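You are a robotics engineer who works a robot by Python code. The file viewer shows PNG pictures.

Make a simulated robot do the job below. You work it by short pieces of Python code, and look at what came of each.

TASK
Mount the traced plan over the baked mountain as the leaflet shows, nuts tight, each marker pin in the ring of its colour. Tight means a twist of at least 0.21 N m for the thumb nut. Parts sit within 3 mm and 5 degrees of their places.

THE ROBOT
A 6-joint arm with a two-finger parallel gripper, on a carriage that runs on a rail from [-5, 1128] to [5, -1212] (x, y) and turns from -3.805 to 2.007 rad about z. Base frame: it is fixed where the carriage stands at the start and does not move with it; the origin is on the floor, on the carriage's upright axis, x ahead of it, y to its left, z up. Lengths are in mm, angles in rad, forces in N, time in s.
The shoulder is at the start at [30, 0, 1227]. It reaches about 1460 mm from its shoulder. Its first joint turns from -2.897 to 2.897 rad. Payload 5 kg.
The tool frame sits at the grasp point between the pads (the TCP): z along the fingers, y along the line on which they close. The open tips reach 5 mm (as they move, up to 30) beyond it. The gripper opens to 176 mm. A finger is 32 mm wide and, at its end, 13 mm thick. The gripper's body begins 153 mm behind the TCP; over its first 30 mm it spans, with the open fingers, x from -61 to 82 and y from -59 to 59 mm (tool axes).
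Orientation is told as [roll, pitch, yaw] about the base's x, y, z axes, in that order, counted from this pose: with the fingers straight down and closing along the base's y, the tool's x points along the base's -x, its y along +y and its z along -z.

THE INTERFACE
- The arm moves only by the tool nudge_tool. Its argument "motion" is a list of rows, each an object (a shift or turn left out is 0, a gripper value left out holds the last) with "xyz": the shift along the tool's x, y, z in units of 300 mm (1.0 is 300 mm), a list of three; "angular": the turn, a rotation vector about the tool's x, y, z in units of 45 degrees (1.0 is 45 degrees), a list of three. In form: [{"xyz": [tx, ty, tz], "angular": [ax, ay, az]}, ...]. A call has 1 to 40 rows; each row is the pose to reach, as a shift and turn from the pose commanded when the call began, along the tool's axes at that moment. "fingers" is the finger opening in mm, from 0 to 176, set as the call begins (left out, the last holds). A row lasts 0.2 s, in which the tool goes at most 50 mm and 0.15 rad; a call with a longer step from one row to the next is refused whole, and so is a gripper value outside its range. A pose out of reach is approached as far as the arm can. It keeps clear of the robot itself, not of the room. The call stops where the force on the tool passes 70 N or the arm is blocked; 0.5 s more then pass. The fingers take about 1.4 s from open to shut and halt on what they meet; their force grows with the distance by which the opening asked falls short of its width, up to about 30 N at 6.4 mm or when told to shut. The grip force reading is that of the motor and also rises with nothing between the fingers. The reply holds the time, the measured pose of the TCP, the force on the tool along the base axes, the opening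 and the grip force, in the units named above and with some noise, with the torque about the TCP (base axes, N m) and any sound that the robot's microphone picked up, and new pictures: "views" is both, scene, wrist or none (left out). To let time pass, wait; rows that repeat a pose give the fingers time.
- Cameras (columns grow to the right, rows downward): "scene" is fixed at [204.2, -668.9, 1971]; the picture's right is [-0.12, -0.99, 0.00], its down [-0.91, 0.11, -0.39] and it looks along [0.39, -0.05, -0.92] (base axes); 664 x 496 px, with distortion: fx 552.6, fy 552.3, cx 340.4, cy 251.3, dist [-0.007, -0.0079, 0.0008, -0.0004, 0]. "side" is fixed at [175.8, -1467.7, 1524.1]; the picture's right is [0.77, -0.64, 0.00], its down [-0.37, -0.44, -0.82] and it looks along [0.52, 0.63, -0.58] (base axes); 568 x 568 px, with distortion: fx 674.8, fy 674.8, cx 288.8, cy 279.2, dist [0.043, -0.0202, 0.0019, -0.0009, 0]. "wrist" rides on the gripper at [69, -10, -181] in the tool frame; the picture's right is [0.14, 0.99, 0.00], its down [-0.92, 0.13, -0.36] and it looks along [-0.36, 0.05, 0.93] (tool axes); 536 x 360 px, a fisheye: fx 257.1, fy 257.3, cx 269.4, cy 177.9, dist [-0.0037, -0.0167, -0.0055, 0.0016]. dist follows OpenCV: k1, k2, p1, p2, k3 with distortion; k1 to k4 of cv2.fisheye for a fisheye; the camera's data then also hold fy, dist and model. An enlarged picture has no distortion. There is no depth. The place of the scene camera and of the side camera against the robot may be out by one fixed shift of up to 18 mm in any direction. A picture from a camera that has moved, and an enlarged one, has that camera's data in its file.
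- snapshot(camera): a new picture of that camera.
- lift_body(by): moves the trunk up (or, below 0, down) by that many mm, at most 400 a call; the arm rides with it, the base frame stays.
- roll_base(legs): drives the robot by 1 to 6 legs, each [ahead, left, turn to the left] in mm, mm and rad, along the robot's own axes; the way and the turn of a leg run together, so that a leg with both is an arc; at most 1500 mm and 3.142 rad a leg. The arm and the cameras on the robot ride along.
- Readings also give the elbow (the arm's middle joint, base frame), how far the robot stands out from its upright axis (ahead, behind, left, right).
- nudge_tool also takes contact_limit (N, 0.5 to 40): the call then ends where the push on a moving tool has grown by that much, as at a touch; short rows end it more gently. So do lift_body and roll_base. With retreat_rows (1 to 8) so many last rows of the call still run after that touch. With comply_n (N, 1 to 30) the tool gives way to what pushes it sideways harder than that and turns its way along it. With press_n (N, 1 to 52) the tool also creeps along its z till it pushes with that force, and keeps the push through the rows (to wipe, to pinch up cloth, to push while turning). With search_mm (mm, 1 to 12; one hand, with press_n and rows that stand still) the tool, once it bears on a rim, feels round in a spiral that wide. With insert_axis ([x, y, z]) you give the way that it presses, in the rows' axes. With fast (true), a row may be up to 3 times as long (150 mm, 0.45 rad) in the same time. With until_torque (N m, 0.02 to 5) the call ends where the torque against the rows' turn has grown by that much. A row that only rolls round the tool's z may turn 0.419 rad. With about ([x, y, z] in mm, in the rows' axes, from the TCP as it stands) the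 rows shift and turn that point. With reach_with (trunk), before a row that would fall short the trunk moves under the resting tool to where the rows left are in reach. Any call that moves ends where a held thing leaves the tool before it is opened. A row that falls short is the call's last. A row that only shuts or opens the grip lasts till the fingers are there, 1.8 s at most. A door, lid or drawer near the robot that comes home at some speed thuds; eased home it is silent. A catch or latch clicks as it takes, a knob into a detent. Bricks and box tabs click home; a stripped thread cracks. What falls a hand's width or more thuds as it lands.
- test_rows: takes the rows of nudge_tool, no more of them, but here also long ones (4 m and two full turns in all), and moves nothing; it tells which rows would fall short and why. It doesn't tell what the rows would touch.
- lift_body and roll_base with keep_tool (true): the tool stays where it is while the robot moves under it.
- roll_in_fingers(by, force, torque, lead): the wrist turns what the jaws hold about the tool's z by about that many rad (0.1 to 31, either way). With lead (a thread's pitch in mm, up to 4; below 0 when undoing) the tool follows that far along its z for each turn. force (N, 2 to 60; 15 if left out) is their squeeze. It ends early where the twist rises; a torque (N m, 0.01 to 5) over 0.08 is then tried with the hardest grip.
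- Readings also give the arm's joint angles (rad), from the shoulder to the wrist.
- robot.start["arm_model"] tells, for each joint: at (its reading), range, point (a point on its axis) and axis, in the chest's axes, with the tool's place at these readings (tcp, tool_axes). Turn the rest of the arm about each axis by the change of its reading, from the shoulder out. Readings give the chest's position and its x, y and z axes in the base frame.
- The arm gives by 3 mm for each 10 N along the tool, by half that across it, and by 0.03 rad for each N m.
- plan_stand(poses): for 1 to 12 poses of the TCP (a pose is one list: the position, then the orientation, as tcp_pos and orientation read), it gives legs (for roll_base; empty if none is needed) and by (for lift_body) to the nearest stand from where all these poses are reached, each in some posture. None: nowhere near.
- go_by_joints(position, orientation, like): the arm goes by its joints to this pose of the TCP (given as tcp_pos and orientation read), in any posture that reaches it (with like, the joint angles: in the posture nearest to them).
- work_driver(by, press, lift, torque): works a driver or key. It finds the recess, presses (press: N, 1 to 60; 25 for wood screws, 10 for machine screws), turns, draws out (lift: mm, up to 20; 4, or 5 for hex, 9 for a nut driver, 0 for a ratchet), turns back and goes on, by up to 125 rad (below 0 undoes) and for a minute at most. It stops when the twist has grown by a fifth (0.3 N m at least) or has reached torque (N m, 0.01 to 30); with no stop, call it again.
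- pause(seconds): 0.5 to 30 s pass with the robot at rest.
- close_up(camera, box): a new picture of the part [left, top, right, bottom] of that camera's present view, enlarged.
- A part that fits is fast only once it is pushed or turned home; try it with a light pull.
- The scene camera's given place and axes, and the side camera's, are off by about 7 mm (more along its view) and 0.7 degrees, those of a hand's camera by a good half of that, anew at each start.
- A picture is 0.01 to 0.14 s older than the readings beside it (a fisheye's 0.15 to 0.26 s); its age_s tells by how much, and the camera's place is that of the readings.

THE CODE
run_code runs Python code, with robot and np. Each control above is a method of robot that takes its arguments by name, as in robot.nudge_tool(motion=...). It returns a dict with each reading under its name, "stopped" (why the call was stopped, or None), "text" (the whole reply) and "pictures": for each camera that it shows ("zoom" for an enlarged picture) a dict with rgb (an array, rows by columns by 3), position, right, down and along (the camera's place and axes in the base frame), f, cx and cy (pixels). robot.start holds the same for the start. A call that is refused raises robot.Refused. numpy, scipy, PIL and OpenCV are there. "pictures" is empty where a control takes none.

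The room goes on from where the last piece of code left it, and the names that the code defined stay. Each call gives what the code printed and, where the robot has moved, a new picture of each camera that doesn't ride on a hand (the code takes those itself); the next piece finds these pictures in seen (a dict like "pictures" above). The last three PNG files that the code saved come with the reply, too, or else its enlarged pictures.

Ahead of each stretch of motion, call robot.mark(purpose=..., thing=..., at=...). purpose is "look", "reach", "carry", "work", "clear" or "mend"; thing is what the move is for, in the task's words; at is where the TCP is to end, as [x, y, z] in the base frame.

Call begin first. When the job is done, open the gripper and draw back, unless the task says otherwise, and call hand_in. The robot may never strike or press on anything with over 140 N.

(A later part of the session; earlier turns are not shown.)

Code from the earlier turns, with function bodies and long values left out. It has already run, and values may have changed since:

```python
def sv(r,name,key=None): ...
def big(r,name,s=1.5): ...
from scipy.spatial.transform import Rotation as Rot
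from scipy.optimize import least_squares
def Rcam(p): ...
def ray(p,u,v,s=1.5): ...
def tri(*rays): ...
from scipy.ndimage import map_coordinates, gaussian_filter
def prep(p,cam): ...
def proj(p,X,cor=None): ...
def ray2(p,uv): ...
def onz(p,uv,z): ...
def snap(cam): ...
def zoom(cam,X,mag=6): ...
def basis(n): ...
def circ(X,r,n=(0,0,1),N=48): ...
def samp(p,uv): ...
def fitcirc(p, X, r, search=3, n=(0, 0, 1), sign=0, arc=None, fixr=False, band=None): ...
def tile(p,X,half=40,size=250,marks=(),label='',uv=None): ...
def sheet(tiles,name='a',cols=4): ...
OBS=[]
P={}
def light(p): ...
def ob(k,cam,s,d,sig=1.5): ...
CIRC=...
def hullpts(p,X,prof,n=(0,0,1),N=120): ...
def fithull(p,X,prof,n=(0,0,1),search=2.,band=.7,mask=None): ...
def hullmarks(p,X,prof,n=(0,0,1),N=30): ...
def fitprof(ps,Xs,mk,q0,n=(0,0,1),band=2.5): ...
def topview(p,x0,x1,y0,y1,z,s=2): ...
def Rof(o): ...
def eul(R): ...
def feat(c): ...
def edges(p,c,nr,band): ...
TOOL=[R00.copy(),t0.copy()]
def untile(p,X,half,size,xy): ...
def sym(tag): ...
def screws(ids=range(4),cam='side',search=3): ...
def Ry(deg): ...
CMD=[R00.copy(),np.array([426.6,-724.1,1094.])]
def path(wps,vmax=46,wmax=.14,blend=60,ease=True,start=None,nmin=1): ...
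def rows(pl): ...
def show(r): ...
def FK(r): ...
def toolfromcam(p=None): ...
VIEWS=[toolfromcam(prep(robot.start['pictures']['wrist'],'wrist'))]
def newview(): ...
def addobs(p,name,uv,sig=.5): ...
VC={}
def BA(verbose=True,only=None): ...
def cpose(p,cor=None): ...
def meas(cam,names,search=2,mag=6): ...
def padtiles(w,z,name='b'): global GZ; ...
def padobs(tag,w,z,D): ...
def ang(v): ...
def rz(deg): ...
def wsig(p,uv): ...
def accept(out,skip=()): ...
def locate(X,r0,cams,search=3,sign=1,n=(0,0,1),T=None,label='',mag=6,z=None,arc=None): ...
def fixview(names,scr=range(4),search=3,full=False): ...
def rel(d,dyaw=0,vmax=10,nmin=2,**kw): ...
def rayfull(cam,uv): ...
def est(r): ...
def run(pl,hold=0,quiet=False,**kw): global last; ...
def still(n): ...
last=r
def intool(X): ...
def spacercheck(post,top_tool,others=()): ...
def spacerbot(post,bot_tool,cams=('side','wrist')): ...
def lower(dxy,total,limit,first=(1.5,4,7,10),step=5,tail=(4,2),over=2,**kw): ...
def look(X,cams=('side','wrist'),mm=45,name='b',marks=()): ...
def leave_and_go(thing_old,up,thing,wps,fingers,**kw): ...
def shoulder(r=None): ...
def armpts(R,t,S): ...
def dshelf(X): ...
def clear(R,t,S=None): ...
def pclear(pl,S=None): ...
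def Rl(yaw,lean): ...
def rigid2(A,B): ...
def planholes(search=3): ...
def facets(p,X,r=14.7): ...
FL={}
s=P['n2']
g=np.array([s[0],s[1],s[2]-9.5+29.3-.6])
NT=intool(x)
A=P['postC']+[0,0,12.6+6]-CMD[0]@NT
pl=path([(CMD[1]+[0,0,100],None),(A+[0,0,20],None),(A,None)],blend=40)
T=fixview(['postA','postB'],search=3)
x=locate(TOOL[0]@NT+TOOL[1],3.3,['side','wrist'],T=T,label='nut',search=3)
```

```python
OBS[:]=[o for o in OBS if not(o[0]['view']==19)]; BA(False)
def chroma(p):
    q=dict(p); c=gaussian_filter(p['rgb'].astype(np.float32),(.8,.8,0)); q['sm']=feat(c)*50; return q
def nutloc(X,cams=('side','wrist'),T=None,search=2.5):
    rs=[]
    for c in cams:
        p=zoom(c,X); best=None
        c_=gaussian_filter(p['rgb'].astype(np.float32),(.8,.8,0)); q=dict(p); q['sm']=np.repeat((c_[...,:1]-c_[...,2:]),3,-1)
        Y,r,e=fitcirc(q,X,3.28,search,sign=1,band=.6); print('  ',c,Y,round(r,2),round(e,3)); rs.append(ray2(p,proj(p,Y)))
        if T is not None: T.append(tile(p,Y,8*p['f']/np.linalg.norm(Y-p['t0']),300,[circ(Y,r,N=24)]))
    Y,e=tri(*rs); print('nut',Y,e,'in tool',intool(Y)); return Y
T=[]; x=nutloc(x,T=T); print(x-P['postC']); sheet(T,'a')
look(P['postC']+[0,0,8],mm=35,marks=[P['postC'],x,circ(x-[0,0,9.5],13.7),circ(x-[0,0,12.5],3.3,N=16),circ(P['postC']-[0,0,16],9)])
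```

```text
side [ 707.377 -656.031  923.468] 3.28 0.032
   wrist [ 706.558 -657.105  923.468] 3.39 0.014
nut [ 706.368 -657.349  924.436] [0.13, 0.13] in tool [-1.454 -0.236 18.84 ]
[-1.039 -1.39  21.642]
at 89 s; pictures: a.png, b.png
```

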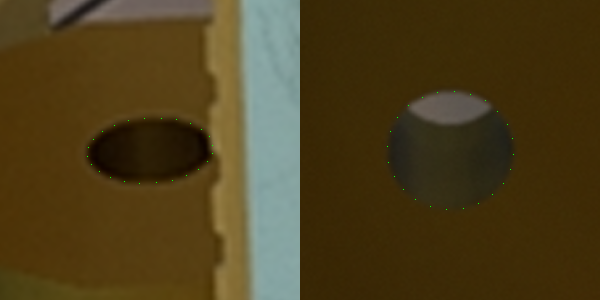

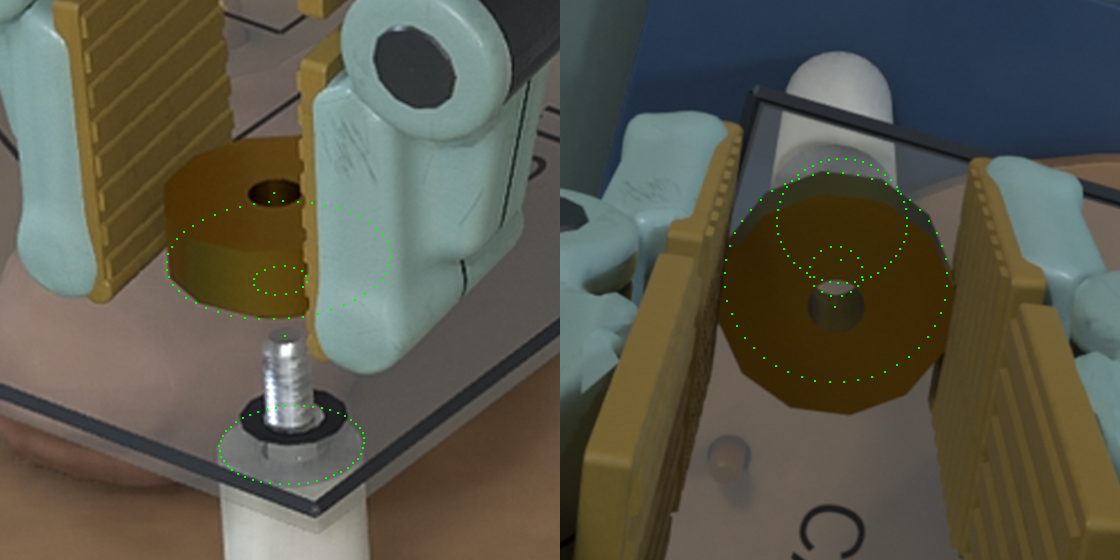

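```python
NT=intool(x)
c=CMD[1].copy(); r=run([(CMD[0],c+[.9,1.2,-d]) for d in(2,4.5,7,8.5,10,11.5,13,14.5)],contact_limit=4)
newview(); T=fixview(['postA'],search=3); x=nutloc(TOOL[0]@NT+TOOL[1]); print(x-P['postC'])
look(P['postC']+[0,0,4],mm=35,marks=[P['postC'],x])
```

```text
stopped in row 6: the force on the tool changed by as much as was asked; the commanded pose now lies on the row's line, as far along as the tool got
t 90.4 stop stopped in row 6: the force on the tool changed by as much as was asked; the commanded pose now lies on the row's line, as far along as the tool got tcp [706.4, -654.6, 933.9] ori [-0.004, 0.005, 0.441] F [0.2, -0.2, 1.1] M [-0.03, 0.0, 0.0] w 28.0 29.9
   cmd [ 706.219 -654.941  933.916] [0.    0.    0.445] err [1.162 0.166 0.   ] j [0.218, 0.728, 0.0, 2.012, -0.016, 0.403, -0.63] {}
view 21 [ 708.639 -654.728  934.556] [-0.005  0.003  0.44 ] FK [ 708.362 -654.949  933.932] [-0.004  0.005  0.441]
wrist postA [1.29 0.29 0.88] r 0.18 e 0.061
T_s0 [-1.175 -0.552  0.36 ] 2.08 0.038
T_s1 [-1.008 -0.473  0.41 ] 2.08 0.036
T_s2 [-1.343 -0.63   0.424] 2.09 0.06
T_s3 [-1.225 -0.574  0.513] 2.07 0.043
scene [ -2.   10.3   9.8 -10.    2.5  -6. ] sd [1.3 1.7 0.8 1.4 1.  0.5]
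side [ 0.8 10.5 10.8 -1.8 -1.2 -2.3] sd [0.7 0.8 0.7 0.6 0.6 0.6]
wrist [ 1.6 -5.4 -0.7  2.8 -1.2 -6.5] sd [0.3 0.3 0.6 1.  0.9 0.7]
views [[-0.   0.   0.   0.  -0.   0. ]
 [ 0.1  0.2  0.4  0.9  0.2  0.7]
 [-0.5  0.1 -0.1 -1.2  0.2  0.4]] tool [ 708.133 -654.656  934.444] [-0.006  0.004  0.441]
T_s0 [ -30.03  -59.37 -226.23] sd [0.5 0.4 0.6] si0.1 si0.2 si0.4 si0.2 si0.2 si0.3 si0.2 si0.1
T_s1 [  31.98  -59.36 -226.24] sd [0.5 0.4 0.6] si0.4 si0.1 si0.3 si0.1 si0.2 si0.3 si0.0 si0.3
T_s2 [ -30.1   -59.39 -167.18] sd [0.5 0.4 0.6] si0.2 si0.4 si0.2 si0.2 si0.3 si0.6 si0.1 si0.3
T_s3 [  32.    -59.45 -167.21] sd [0.4 0.4 0.6] si0.1 si0.4 si0.2 si0.2 si0.1 si0.4 si0.4 si0.3
postA [ 733.76 -451.45  902.79] sd [0.3 0.3 0.6] wr0.8 wr0.7 sc0.9 wr1.1 wr1.7 wr2.0 wr3.3 wr3.5
   side [ 708.841 -654.307  915.601] 3.27 0.037
   wrist [ 709.408 -654.283  915.601] 3.36 0.018
nut [ 709.22  -654.161  915.467] [0.24, 0.24] in tool [-1.263  0.09  18.973]
[ 1.773  1.782 12.665]
at 90 s; pictures: scene, side, b.png
```

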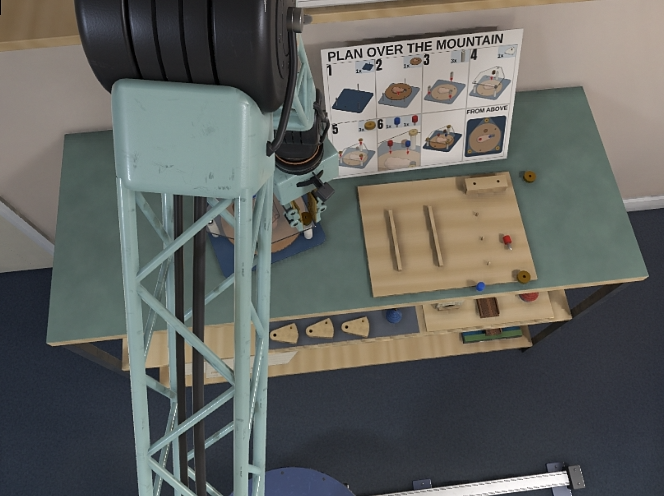

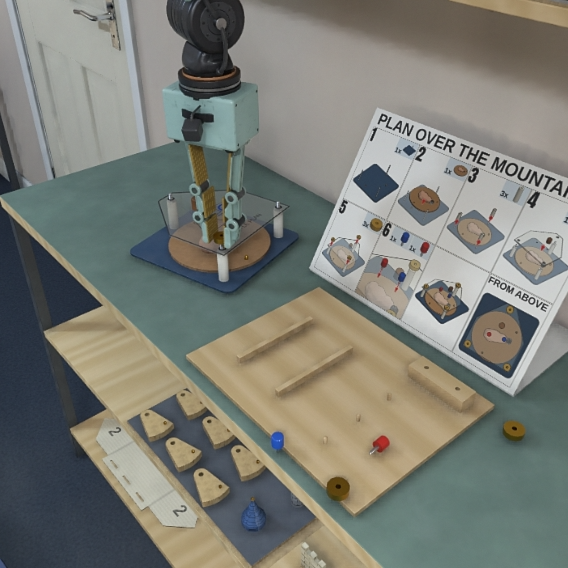

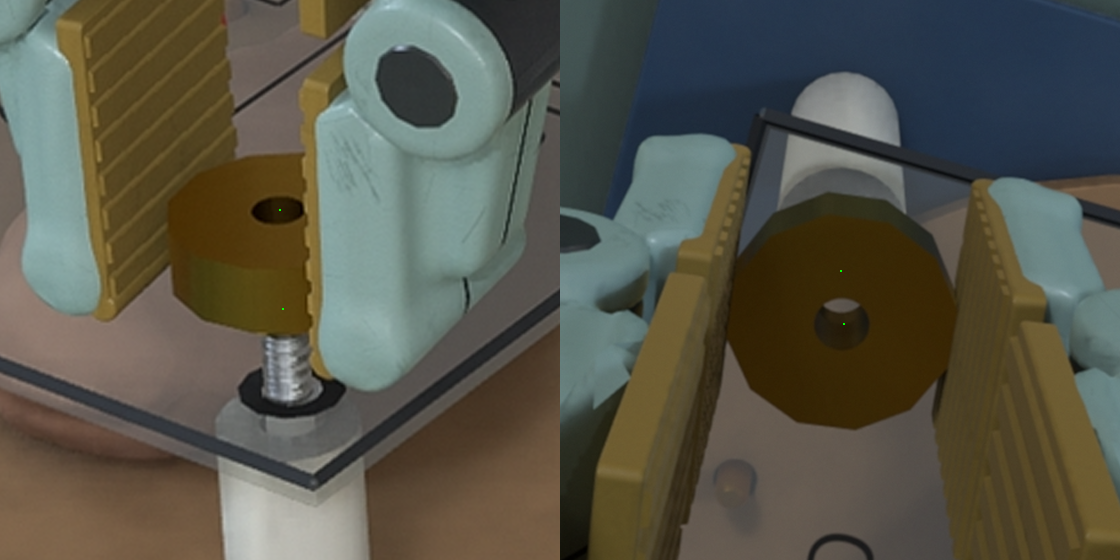

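```python
c=CMD[1].copy(); r=run([(CMD[0],c+[-.8,-.8,-.3]),(CMD[0],c+[-1.6,-1.6,-.6]),(CMD[0],c+[-1.6,-1.6,-1.6])],hold=1)
def nutstate(post,other):
    newview(); T=fixview(other,search=3); x=nutloc(TOOL[0]@NT+TOOL[1]); print('nut-post',x-P[post]); return x
_BA=BA
def BA(verbose=True,only=None): _BA(verbose and only is None,only); print('tool',TOOL[1],eul(TOOL[0]),'vc',VC[len(VIEWS)-1].round(1))
x=nutstate('postC',['postA'])
look(P['postC']+[0,0,4],mm=35,marks=[P['postC'],x])
```

```text
t 91.4 stop None tcp [703.6, -656.3, 932.9] ori [-0.004, 0.005, 0.441] F [2.2, 0.1, -0.3] M [-0.01, -0.03, -0.03] w 28.0 29.8
   cmd [ 704.619 -656.541  932.316] [0.    0.    0.445] err [-0.485  0.056 -0.295] j [0.222, 0.73, 0.0, 2.018, -0.014, 0.398, -0.635] {}
view 22 [ 705.666 -657.209  931.541] [-0.004  0.005  0.442] FK [ 704.669 -656.67   931.142] [-0.002  0.007  0.44 ]
wrist postA [-0.29 -1.04 -1.34] r 0.11 e 0.071
T_s0 [-1.155 -0.537  1.893] 2.07 0.052
T_s1 [-1.035 -0.481  1.768] 2.07 0.046
T_s2 [-1.165 -0.542  2.029] 2.05 0.041
T_s3 [-1.075 -0.499  1.93 ] 2.08 0.053
tool [ 705.631 -656.601  932.687] [-0.005  0.004  0.442] vc [-0.   0.6  1.1 -0.3 -0.6 -0.1]
   side [ 706.753 -656.079  913.842] 3.28 0.029
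   wrist [ 706.937 -656.188  913.842] 3.34 0.011
nut [ 706.824 -656.156  913.887] [0.1, 0.1] in tool [-1.349 -0.019 18.795]
nut-post [-0.626 -0.179 11.143]
at 91 s; pictures: scene, side, b.png
```

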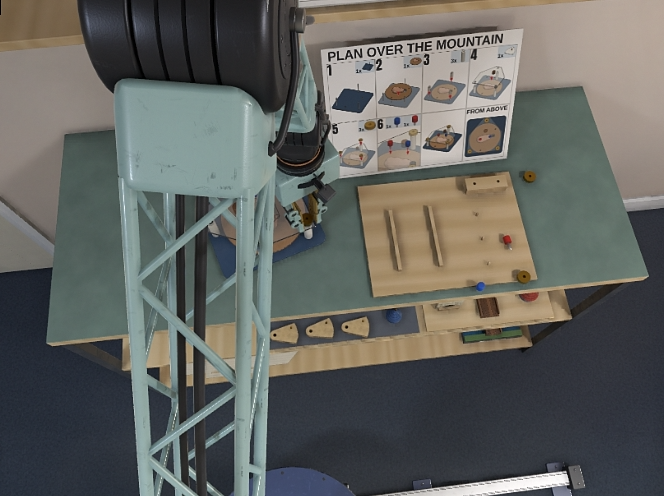

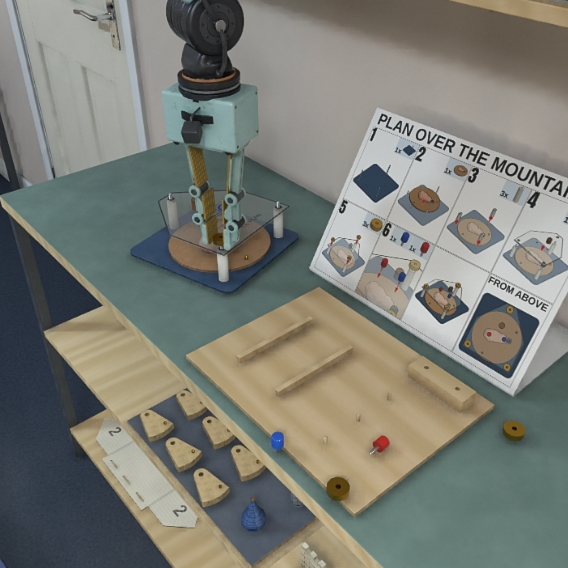

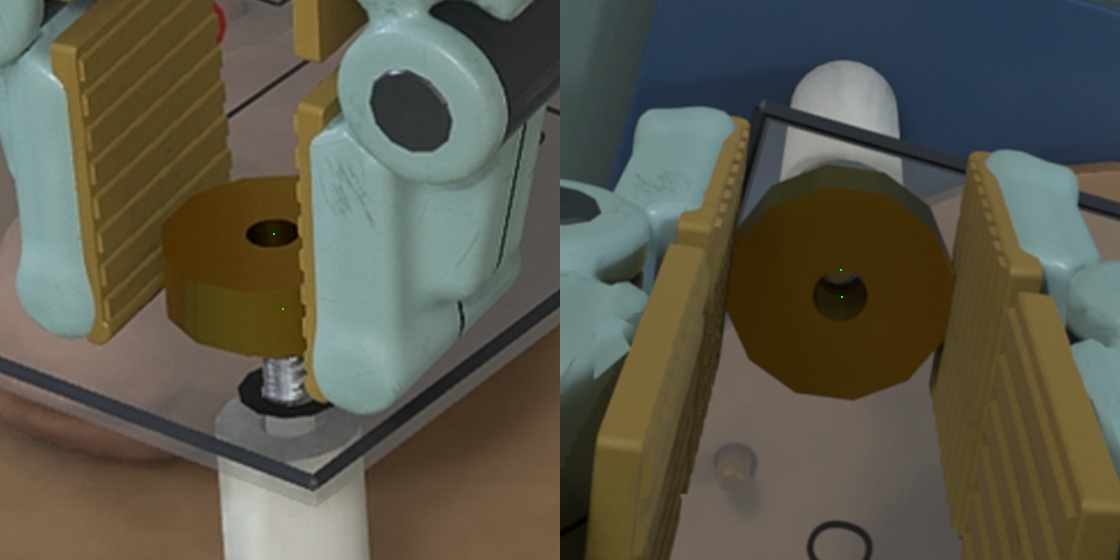

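```python
robot.mark(purpose='work',thing='thumb nut',at=[float(P['postC'][0]),float(P['postC'][1]),922])
print(last['text'].split('\n')[9])
def turnrows(rad,center,dz=0,step=.14,shift=(0,0,0)):
    n=int(np.ceil(abs(rad)/step)); R,t=CMD; c=t+R@center; out=[]
    for i in range(1,n+1):
        Q=R@Rot.from_rotvec([0,0,rad*i/n]).as_matrix(); out.append((Q,c-Q@center+[0,0,-dz*i/n]+np.array(shift)))
    return out
r=run(turnrows(3.2,np.array([-1.3,0,0]),shift=(.5,0,0)),press_n=5,until_torque=.15); print(r['text'])
newview(); 
look(P['postC']+[0,0,4],mm=35,marks=[P['postC']])
x=nutloc(TOOL[0]@NT+TOOL[1]); print(x-P['postC'])
```

```text
joints allow a turn about the tool's z of: [3.665, -2.269]
chest axes: [[0.9999, 0.0146, 0.0], [-0.0146, 0.9999, -0.0003], [0.0, 0.0003, 1.0]]
t 96.4 stop None tcp [708.7, -654.5, 924.7] ori [0.001, 0.001, -2.761] F [3.3, 2.0, 2.2] M [0.13, -0.04, -0.03] w 28.0 29.7
   cmd [ 709.085 -655.016  924.969] [ 0.     0.    -2.755] err [0. 0. 0.] j [0.222, 0.74, 0.0, 2.014, 0.0, 0.384, 2.553] {}
clock: 96.4
tcp_pos: [708.7, -654.5, 924.7]
orientation: [0.001, 0.001, -2.761]
contact_force: [3.3, 2.0, 2.2]
moment: [0.13, -0.04, -0.03]
grip_width: 28.0
gripper_force: 29.7
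joint angles: [0.222, 0.74, 0.0, 2.014, 0.0, 0.384, 2.553]
elbow: [494.7, -610.3, 1677.8]
joints allow a turn about the tool's z of: [0.349, -5.585]
trunk travel left (down, up): [-194.0, 156.0]
robot x, y, heading: [2.2, -515.7, 0.016]
stands out: [787.0, 247.0, 1872.0, 930.0]
chest position: [2.3, -513.4, 1227.3]
chest axes: [[0.9999, 0.0146, 0.0], [-0.0146, 0.9999, -0.0003], [0.0, 0.0003, 1.0]]
view 23 [ 709.047 -656.163  925.042] [ 0.004  0.001 -2.761] FK [ 709.471 -655.531  925.238] [ 0.002  0.003 -2.761]
   side [ 708.063 -655.251  906.199] 3.35 0.046
   wrist [ 707.9   -656.549  906.199] 3.29 0.014
nut [ 707.805 -656.251  906.742] [0.34, 0.34] in tool [-1.212 -0.449 18.297]
[ 0.354 -0.274  3.998]
at 96 s; pictures: scene, side, b.png
```

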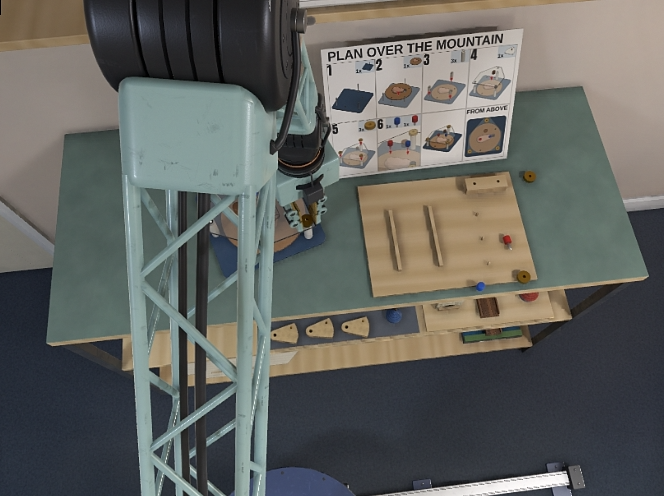

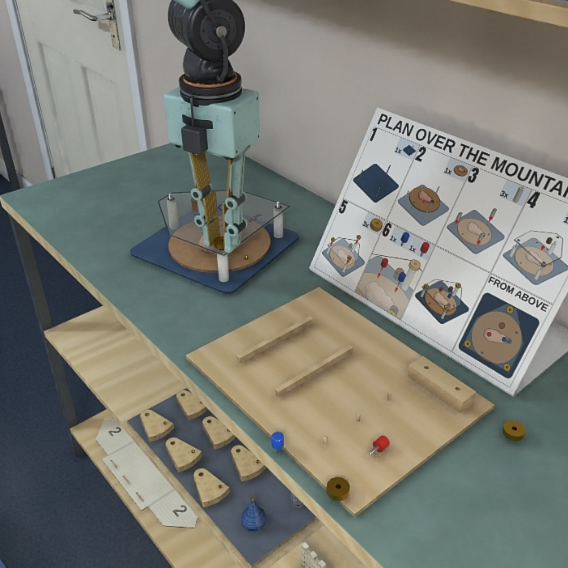

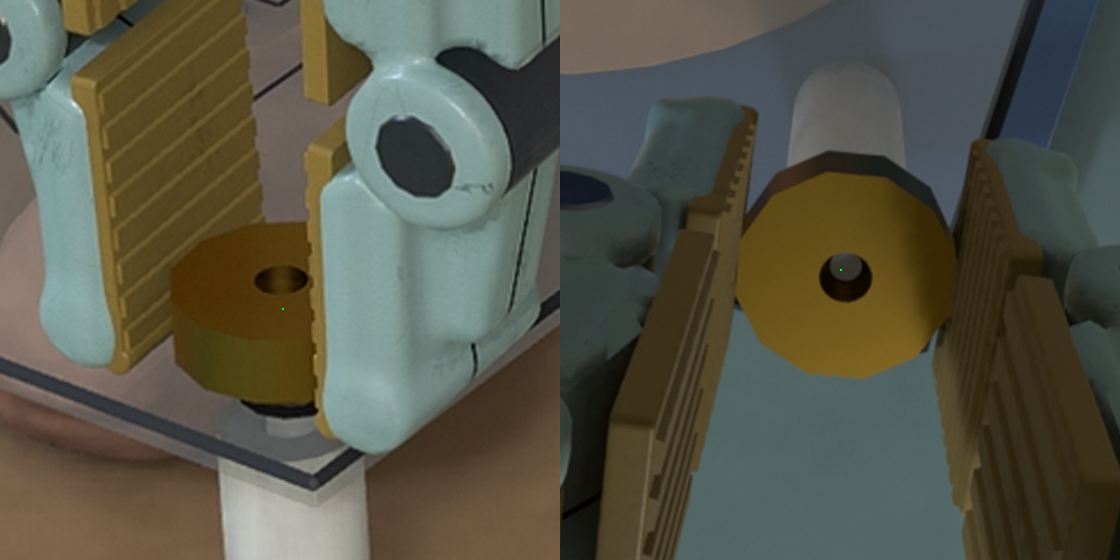

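```python
d=P['postC']-TOOL[1]; d[2]=1.5; print(d)
pl=still(1)+[(CMD[0],CMD[1]+d)]+turnrows(-np.pi,np.zeros(3),step=.4,shift=d)
run(pl,fingers=36)
newview(); T=fixview(['postA'],search=3); x=nutloc(x); print(x-P['postC'])
```

```text
[-1.597  0.186  1.5  ]
t 100.2 stop None tcp [706.0, -656.5, 923.9] ori [-0.001, -0.001, 0.393] F [0.9, -0.1, -0.6] M [0.02, -0.02, -0.01] w 36.4 0.1
   cmd [ 707.489 -654.83   926.469] [0.    0.    0.387] err [-1.314 -1.379 -2.361] j [0.223, 0.74, 0.0, 2.018, 0.0, 0.384, -0.604] {}
view 24 [ 705.791 -655.334  926.493] [ 0.002 -0.003  0.394] FK [ 706.35  -655.917  924.315] [0.    0.    0.395]
wrist postA [-3.37  1.02 -0.28] r -0.14 e 0.183
T_s0 [ 1.064  0.444 -1.058] 2.06 0.042
T_s1 [ 1.277  0.533 -1.103] 2.09 0.032
T_s2 [ 1.334  0.557 -1.322] 2.09 0.044
T_s3 [ 1.27   0.53  -1.161] 2.06 0.052
tool [ 706.041 -655.736  926.025] [ 0.002 -0.002  0.394] vc [ 0.3 -0.4 -0.5  0.7  0.6  0.2]
   side [ 707.615 -655.935  906.742] 3.37 0.043
   wrist [ 707.261 -655.874  906.742] 3.34 0.031
nut [ 707.416 -655.941  906.761] [0.17, 0.17] in tool [-1.147 -0.763 19.265]
[-0.02   0.02   3.982]
at 100 s; pictures: scene, side, 476_zoom.png, 477_zoom.png, 478_zoom.png
```

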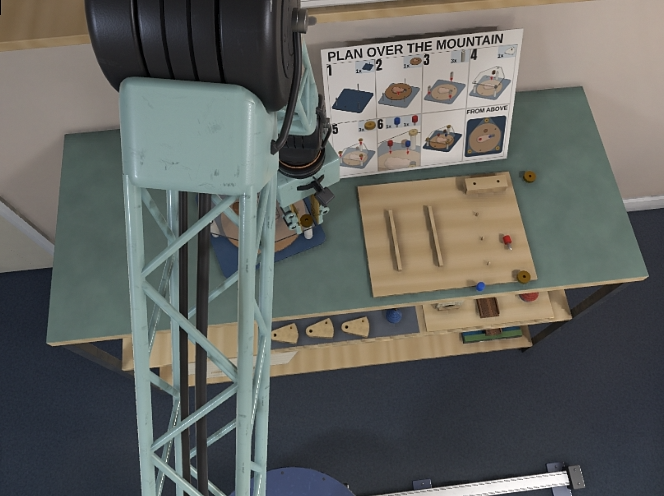

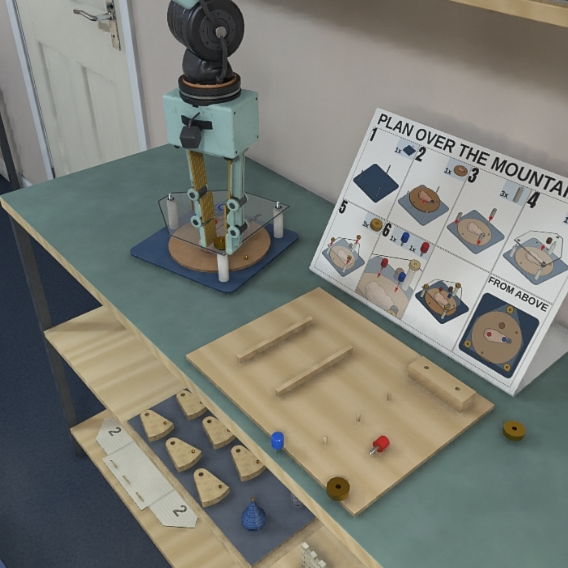

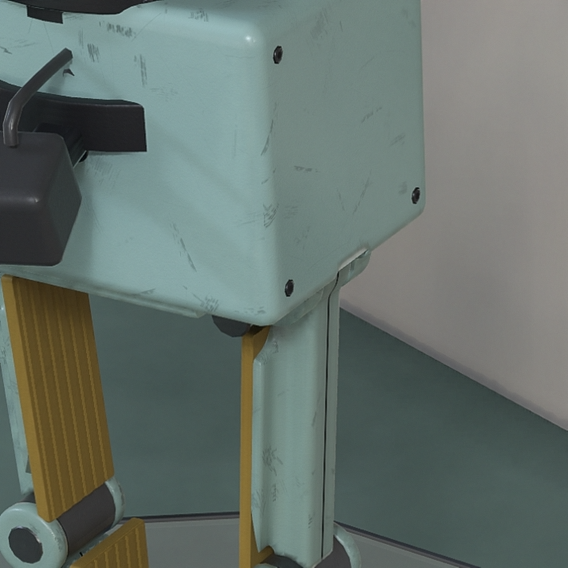

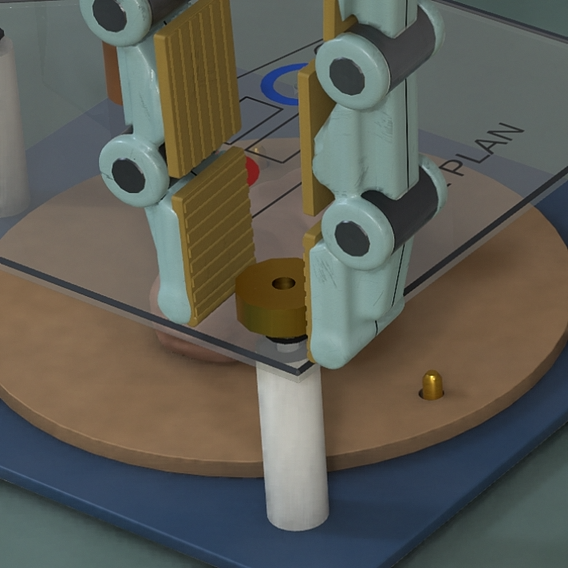

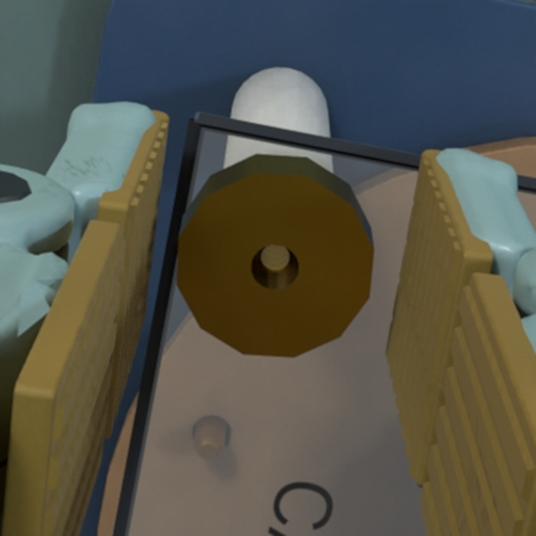

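```python
def screw(by=25,torque=.3,force=15):
    global last
    r=robot.roll_in_fingers(by=by,force=force,torque=torque,lead=1); last=r; print(r['text'])
    CMD[:]=[Ry(np.degrees(r['orientation'][2])),est(r)]; return r
r=screw(); newview(); x=nutloc(x-[0,0,3]); print(x-P['postC']); look(P['postC'],mm=35)
```

```text
clock: 162.7
tcp_pos: [707.6, -655.1, 920.0]
orientation: [0.0, 0.006, -0.055]
contact_force: [-0.2, 0.5, 0.4]
mean force: [0.32, 0.15, 0.13]
moment: [0.03, 0.02, 0.01]
grip_width: 41.8
gripper_force: 0.0
joint angles: [0.222, 0.747, 0.0, 2.011, 0.0, 0.391, -0.154]
elbow: [495.9, -613.6, 1672.8]
trunk travel left (down, up): [-194.0, 156.0]
robot x, y, heading: [2.2, -515.7, 0.016]
stands out: [769.0, 247.0, 1872.0, 930.0]
chest position: [2.4, -513.8, 1227.3]
chest axes: [[0.9999, 0.0145, 0.0], [-0.0145, 0.9999, 0.0], [0.0, 0.0, 1.0]]
fingers rolled: 23.37
strokes: 10
stopped: the twist at the wrist rose to the torque asked for
view 25 [ 708.624 -656.465  921.869] [ 0.001  0.005 -0.052] FK [ 707.39  -655.406  921.014] [ 0.001  0.007 -0.054]
   side [ 707.111 -656.949  903.761] 3.7 0.1
   wrist [ 707.912 -656.584  903.761] 3.3 0.016
nut [ 707.743 -656.477  903.426] [0.29, 0.29] in tool [ 0.786 -0.085 18.447]
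[ 0.307 -0.516  0.647]
at 163 s; pictures: scene, side, b.png
```

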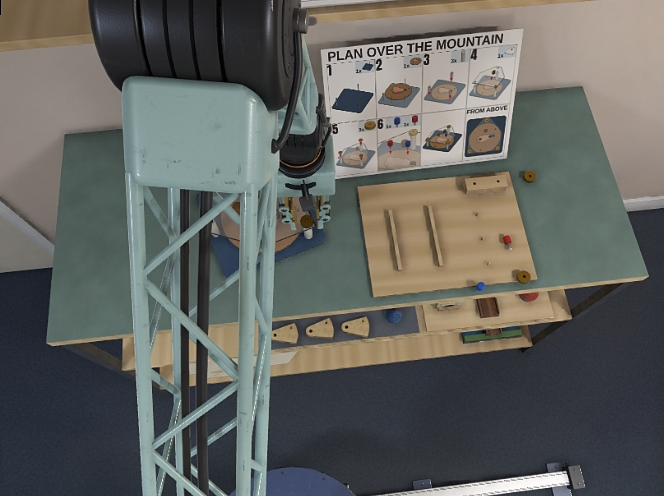

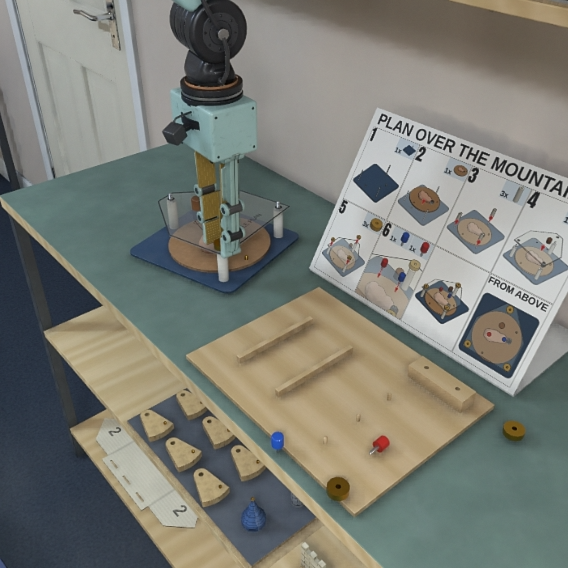

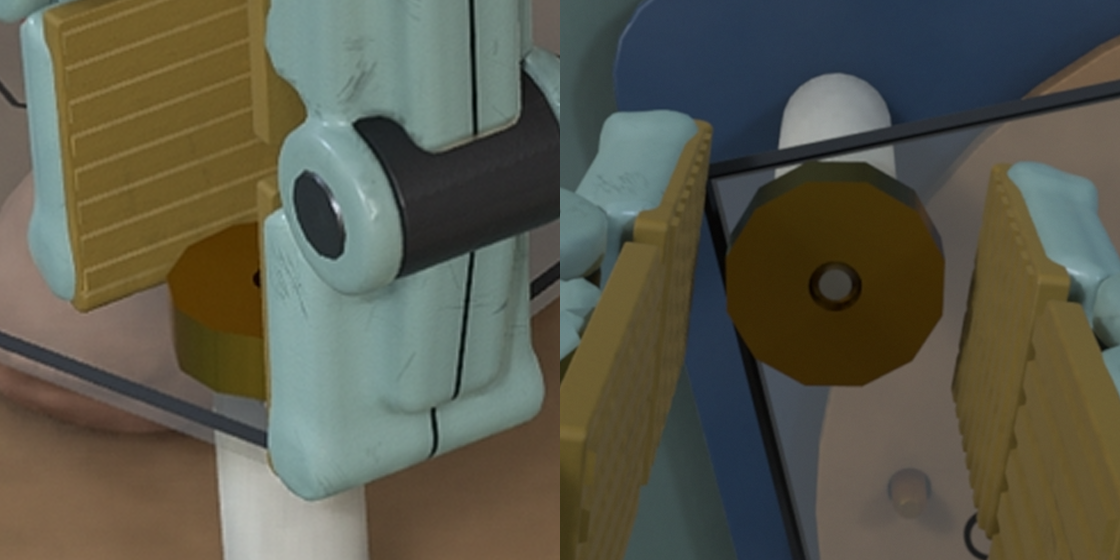

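```python
T=fixview(['postA','postB'],search=3)
RB=locate([793.3,-543,891],13.5,['side','wrist','scene'],T=T,label='ringB'); RR=locate([741,-570.5,891],13.5,['side','wrist','scene'],T=T,label='ringR')
hb=locate(P['postB']-[0,0,12],6.62,['side','wrist'],T=T,label='B')
sheet(T,'a',6)
mk=[TOOL[1]+TOOL[0]@np.array([sx*16,sy*21.6,30]) for sx in(-1,1) for sy in(-1,1)]; print(np.array(mk))
p=zoom('side',P['postC']); tile(p,P['postC']-[0,0,8],150,1000,[mk]).save('b.png')
```

```text
wrist postA [-0.9  -1.15 -1.64] r 0.11 e 0.126
wrist postB [-0.9  -0.45 -1.18] r -0.15 e 0.249
T_s0 [-0.791  0.04   0.54 ] 2.11 0.03
T_s1 [-0.799  0.04   0.547] 2.11 0.036
T_s2 [-0.832  0.042  0.567] 2.11 0.033
T_s3 [-0.8    0.04   0.583] 2.11 0.036
tool [ 708.471 -655.841  922.223] [ 0.002  0.004 -0.052] vc [-0.2  0.6  0.4  0.9 -0.8 -0.7]
   ringB side [ 794.26 -539.93  891.  ] r 13.42 e 0.420
   ringB wrist [ 794.55 -541.78  891.  ] r 13.56 e 0.050
   ringB scene [ 797.11 -544.38  891.  ] r 14.21 e 0.188
   ringR side [ 743.29 -573.5   891.  ] r 13.78 e 0.194
   ringR wrist [ 741.98 -569.52  891.  ] r 13.49 e 0.045
   ringR scene [ 739.1  -569.11  891.  ] r 13.50 e 0.066
ringR [ 741.56 -568.89  889.  ] [1.29, 1.29]
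   B side [ 870.66 -606.19  890.71] r 6.59 e 0.058
   B wrist [ 872.36 -605.1   890.71] r 6.62 e 0.052
B [ 871.9  -605.12  890.37] [0.57, 0.57]
[[ 723.194 -678.171  892.104]
 [ 725.455 -635.03   892.206]
 [ 691.238 -676.497  892.241]
 [ 693.499 -633.356  892.343]]
at 163 s; pictures: a.png, b.png
```

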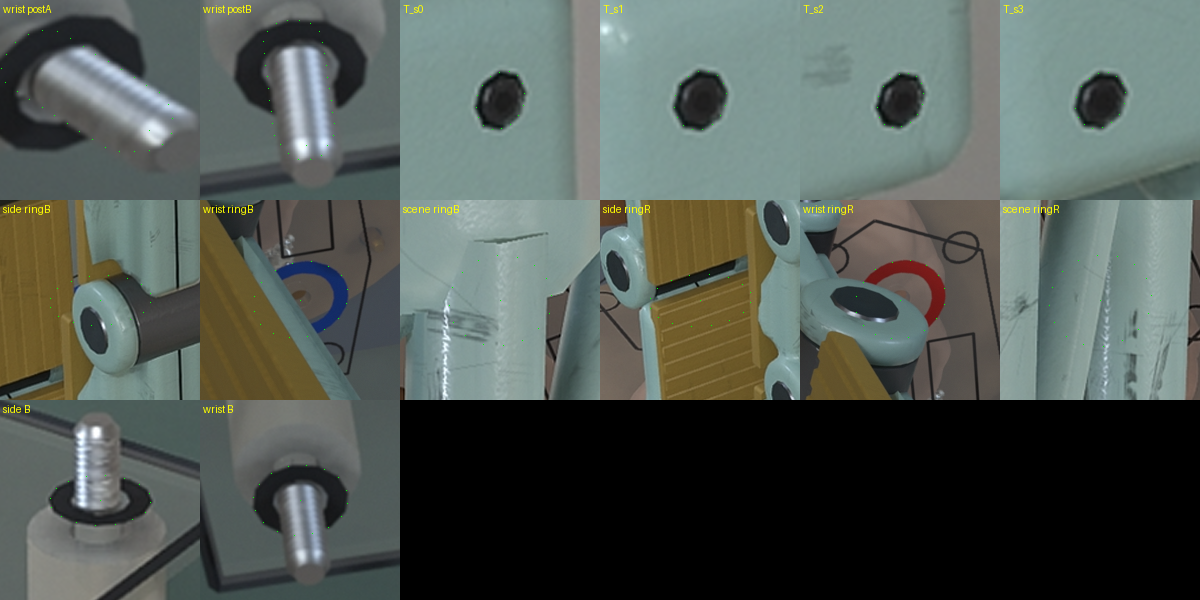

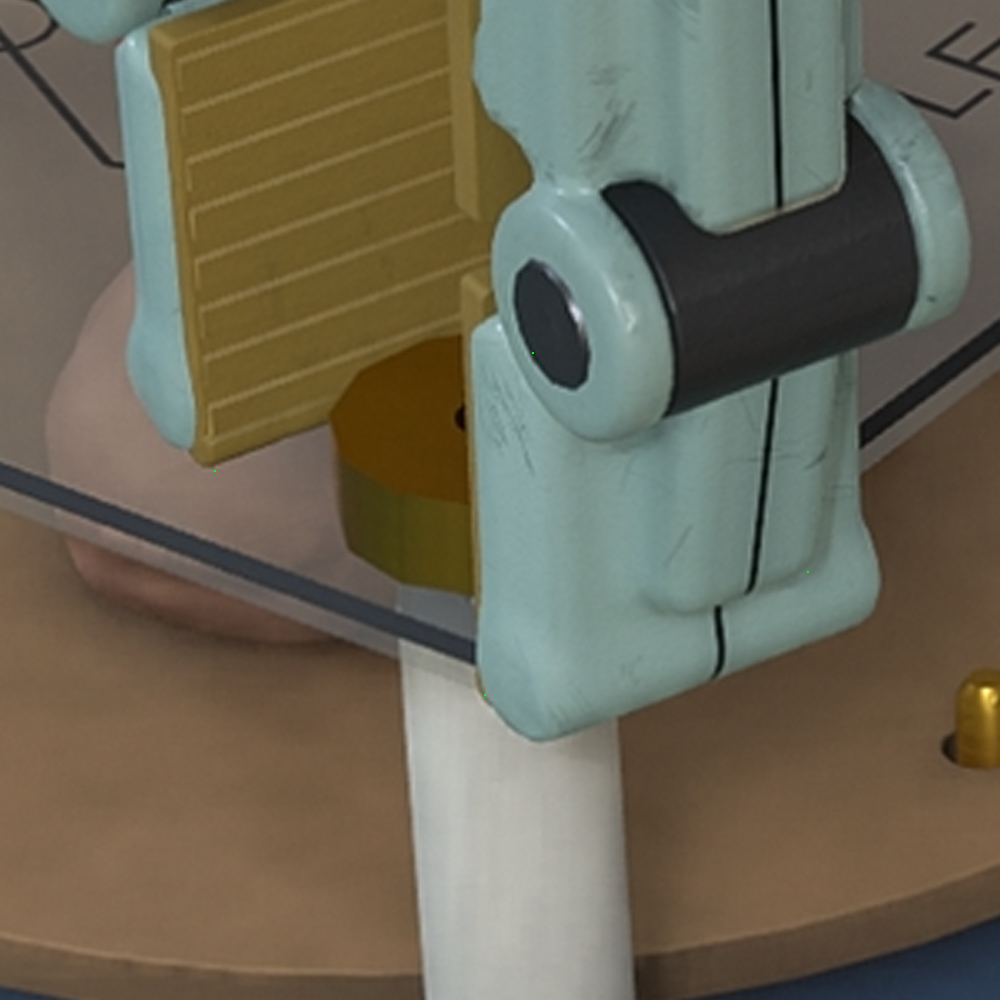

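```python
OBS[:]=[o for o in OBS if not(o[0]['view']==25 and o[0]['cam']=='wrist')]; BA(False)
s=P['n3']; g=np.array([s[0],s[1],s[2]+18])
pl=path([([707,-656,980],None),(g+[0,0,95],Ry(FL['n3']+30)),(g,None)],blend=30); print(len(pl),pclear(pl)); assert pclear(pl)>15
robot.mark(purpose='reach',thing='thumb nut',at=[float(v) for v in g])
r=run(pl,hold=1,fingers=45)
newview(); T=fixview(['n3','h2'],scr=[],search=4); print(intool(P['n3']))
look(P['n3'],mm=40,marks=[[TOOL[1]+TOOL[0]@np.array([sx*16,sy*23,29.7]) for sx in(-1,1) for sy in(-1,1)]])
for n,X,r0 in[('rB',[793.3,-543,891],13.5),('rR',[741,-570.5,891],13.5),('hB',P['postB']-[0,0,12],6.62),('hA',P['postA']-[0,0,12],6.62),('nC',P['postC']+[0,0,.6],3.3)]:
    P[n]=np.array(X,float); CIRC[n]=(r0,1)
o1,T1=meas('side',['rB','rR','hB','hA']); o2,T2=meas('scene',['rB','rR','hB','hA']); sheet(T+T1+T2,'a',5)
```

```text
tool [ 708.347 -656.151  922.098] [ 0.001  0.005 -0.052] vc [-0.3  0.3  0.2 -0.7 -0.3 -0.2]
17 78.5
t 166.8 stop None tcp [552.0, -1110.1, 863.1] ori [0.006, 0.003, 0.71] F [0.4, 1.4, 0.0] M [0.03, 0.06, 0.02] w 45.2 0.1
   cmd [  553.554 -1108.675   859.982] [0.    0.    0.707] err [-1.356 -1.547  2.414] j [0.867, 0.906, 0.0, 1.761, -0.009, 0.482, -1.552] {}
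view 26 [  552.009 -1111.025   863.202] [0.008 0.004 0.709] FK [  552.396 -1110.346   861.692] [0.007 0.004 0.707]
wrist n3 [-0.48 -0.36  0.  ] r 3.30 e 0.017
wrist h2 [-2.25 -2.56  0.  ] r 3.02 e 0.229
tool [  552.287 -1110.827   863.326] [0.008 0.004 0.709] vc [ 0.3  0.2  0.1  0.  -0.1 -0. ]
[-2.301  0.647 21.377]
side rB [ 0.31 -0.07  0.  ] r 13.51 e 0.050
side rR [ 0.17 -0.28  0.  ] r 13.50 e 0.050
side hB [0.45 0.18 0.  ] r 6.59 e 0.056
side hA [0.29 0.07 0.  ] r 6.61 e 0.047
scene rB [0.46 0.07 0.  ] r 13.52 e 0.039
scene rR [0.48 0.22 0.  ] r 13.49 e 0.046
scene hB [0.47 0.07 0.  ] r 6.61 e 0.040
scene hA [0.51 0.45 0.  ] r 6.62 e 0.051
at 167 s; pictures: scene, side, b.png, a.png
```

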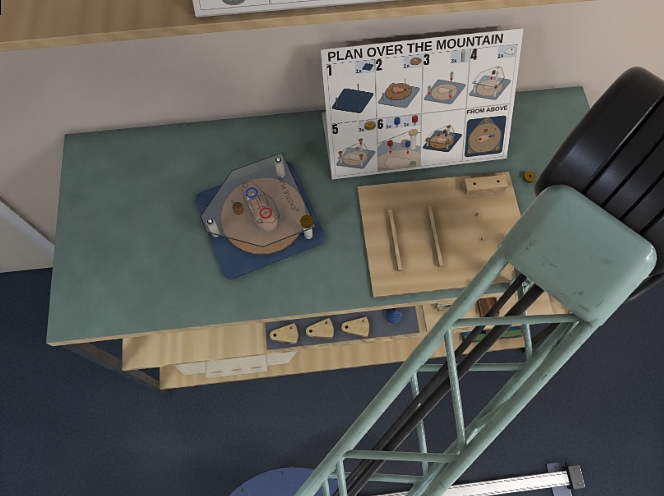

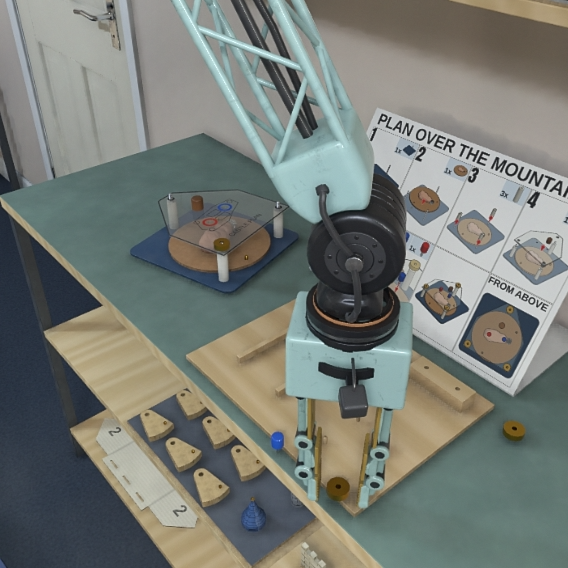

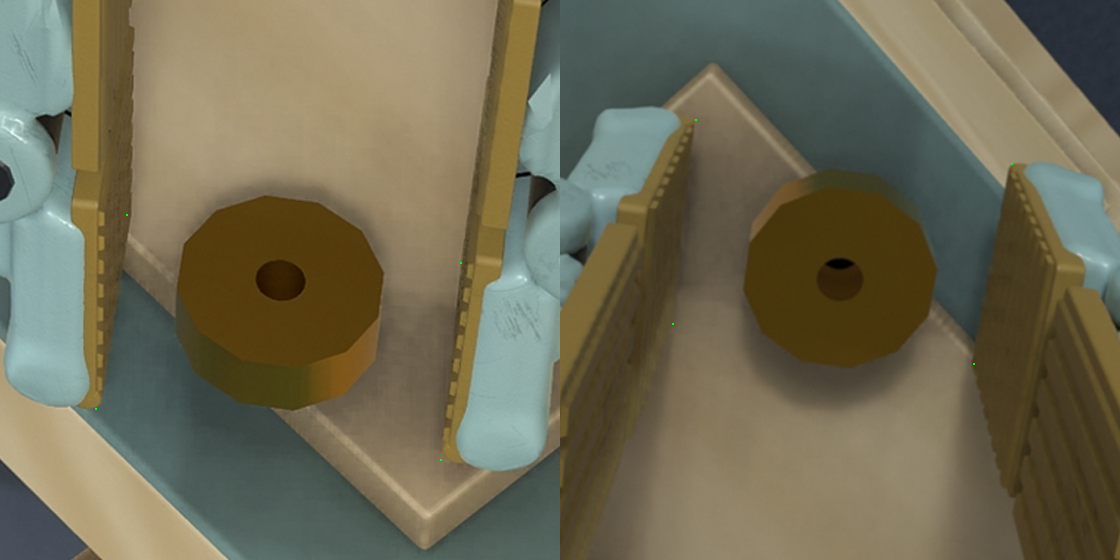

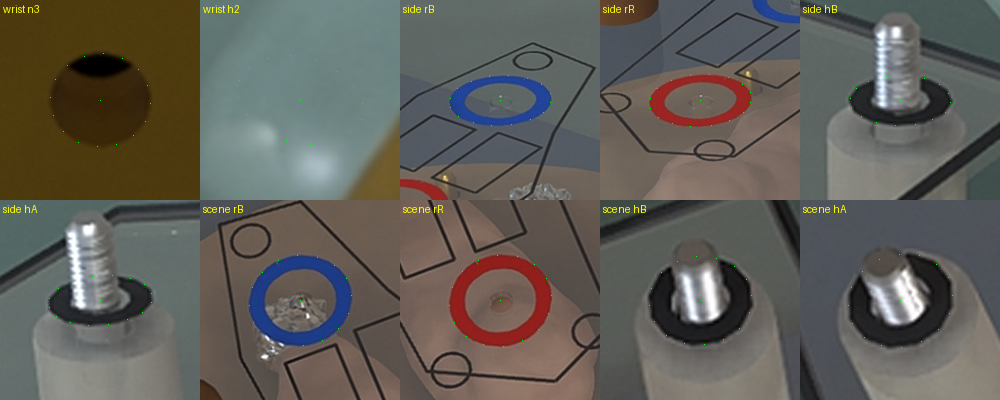

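```python
accept(o1);accept(o2)
rel(CMD[0]@[-1.7,.5,.3],nmin=1)
run(still(1),fingers=0)
newview(); x=nutloc(P['n3']); NT=intool(x); NT[1]=0
A=P['postA']+[0,0,12.6+4]-CMD[0]@NT
robot.mark(purpose='carry',thing='thumb nut',at=[float(A[0]),float(A[1]),float(A[2]-12)])
pl=path([(CMD[1]+[0,0,105],None),(A+[-40,-60,35],None),(A+[0,0,25],None),(A,None)],blend=40); print(pclear(pl))
r=run(pl,hold=1)
newview(); T=fixview(['rR','rB','hB'],search=3); x=nutloc(TOOL[0]@NT+TOOL[1]); NT=intool(x); print(x-P['postA']); sheet(T,'a',6)
look(P['postA']+[0,0,8],mm=35,marks=[P['postA'],x,circ(P['postA']-[0,0,16],9)])
```

```text
t 167.3 stop None tcp [553.1, -1107.4, 862.1] ori [0.006, 0.005, 0.71] F [-0.2, -0.4, -0.3] M [-0.01, -0.02, -0.04] w 45.2 0.0
   cmd [  554.522 -1107.191   859.682] [0.    0.    0.707] err [-1.229 -0.619  2.017] j [0.864, 0.906, 0.0, 1.763, -0.01, 0.48, -1.548] {}
t 168.2 stop None tcp [554.1, -1107.9, 861.4] ori [0.006, 0.005, 0.71] F [0.3, -0.8, -0.4] M [-0.01, -0.04, -0.02] w 27.9 30.4
   cmd [  554.522 -1107.191   859.682] [0.    0.    0.707] err [ 0.126 -0.648  1.921] j [0.862, 0.906, 0.0, 1.761, -0.01, 0.482, -1.546] {}
view 27 [  553.563 -1105.974   863.005] [0.008 0.004 0.71 ] FK [  555.196 -1107.778   861.807] [0.007 0.005 0.707]
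   side [  554.02  -1109.292   841.945] 3.32 0.018
   wrist [  553.686 -1105.816   841.945] 3.34 0.025
nut [  555.654 -1105.742   837.528] [1.46, 1.46] in tool [-1.84  -1.383 25.46 ]
60.3
t 172.9 stop None tcp [731.0, -452.6, 944.9] ori [0.006, 0.003, 0.71] F [-1.4, 0.1, 0.3] M [0.01, -0.02, 0.0] w 27.9 30.4
   cmd [ 732.387 -452.681  944.837] [0.    0.    0.707] err [-0.604 -0.781  0.207] j [-0.068, 0.723, 0.0, 1.979, 0.007, 0.445, -0.632] {}
view 28 [ 730.528 -453.105  945.341] [0.008 0.004 0.709] FK [ 732.565 -454.325  945.189] [0.006 0.002 0.708]
wrist rR [-0.4  -0.34  0.  ] r 13.54 e 0.029
wrist rB [-0.25 -0.37  0.  ] r 13.49 e 0.043
wrist hB [ 0.01 -0.47  0.  ] r 6.60 e 0.054
T_s0 [0.494 0.42  0.34 ] 2.13 0.05
T_s1 [0.293 0.248 0.356] 2.1 0.056
T_s2 [0.672 0.574 0.263] 2.16 0.093
T_s3 [0.618 0.528 0.154] 2.14 0.051
tool [ 730.971 -452.72   945.579] [0.008 0.003 0.709] vc [ 0.4  0.4  0.2  0.1 -0.1  0.3]
   side [ 735.112 -448.725  920.113] 3.4 0.102
   wrist [ 732.206 -451.373  920.113] 3.43 0.012
nut [ 732.343 -452.276  922.281] [0.73, 0.73] in tool [-1.411 -0.744 23.288]
[-1.398 -0.71  19.503]
at 173 s; pictures: scene, side, a.png, b.png
```

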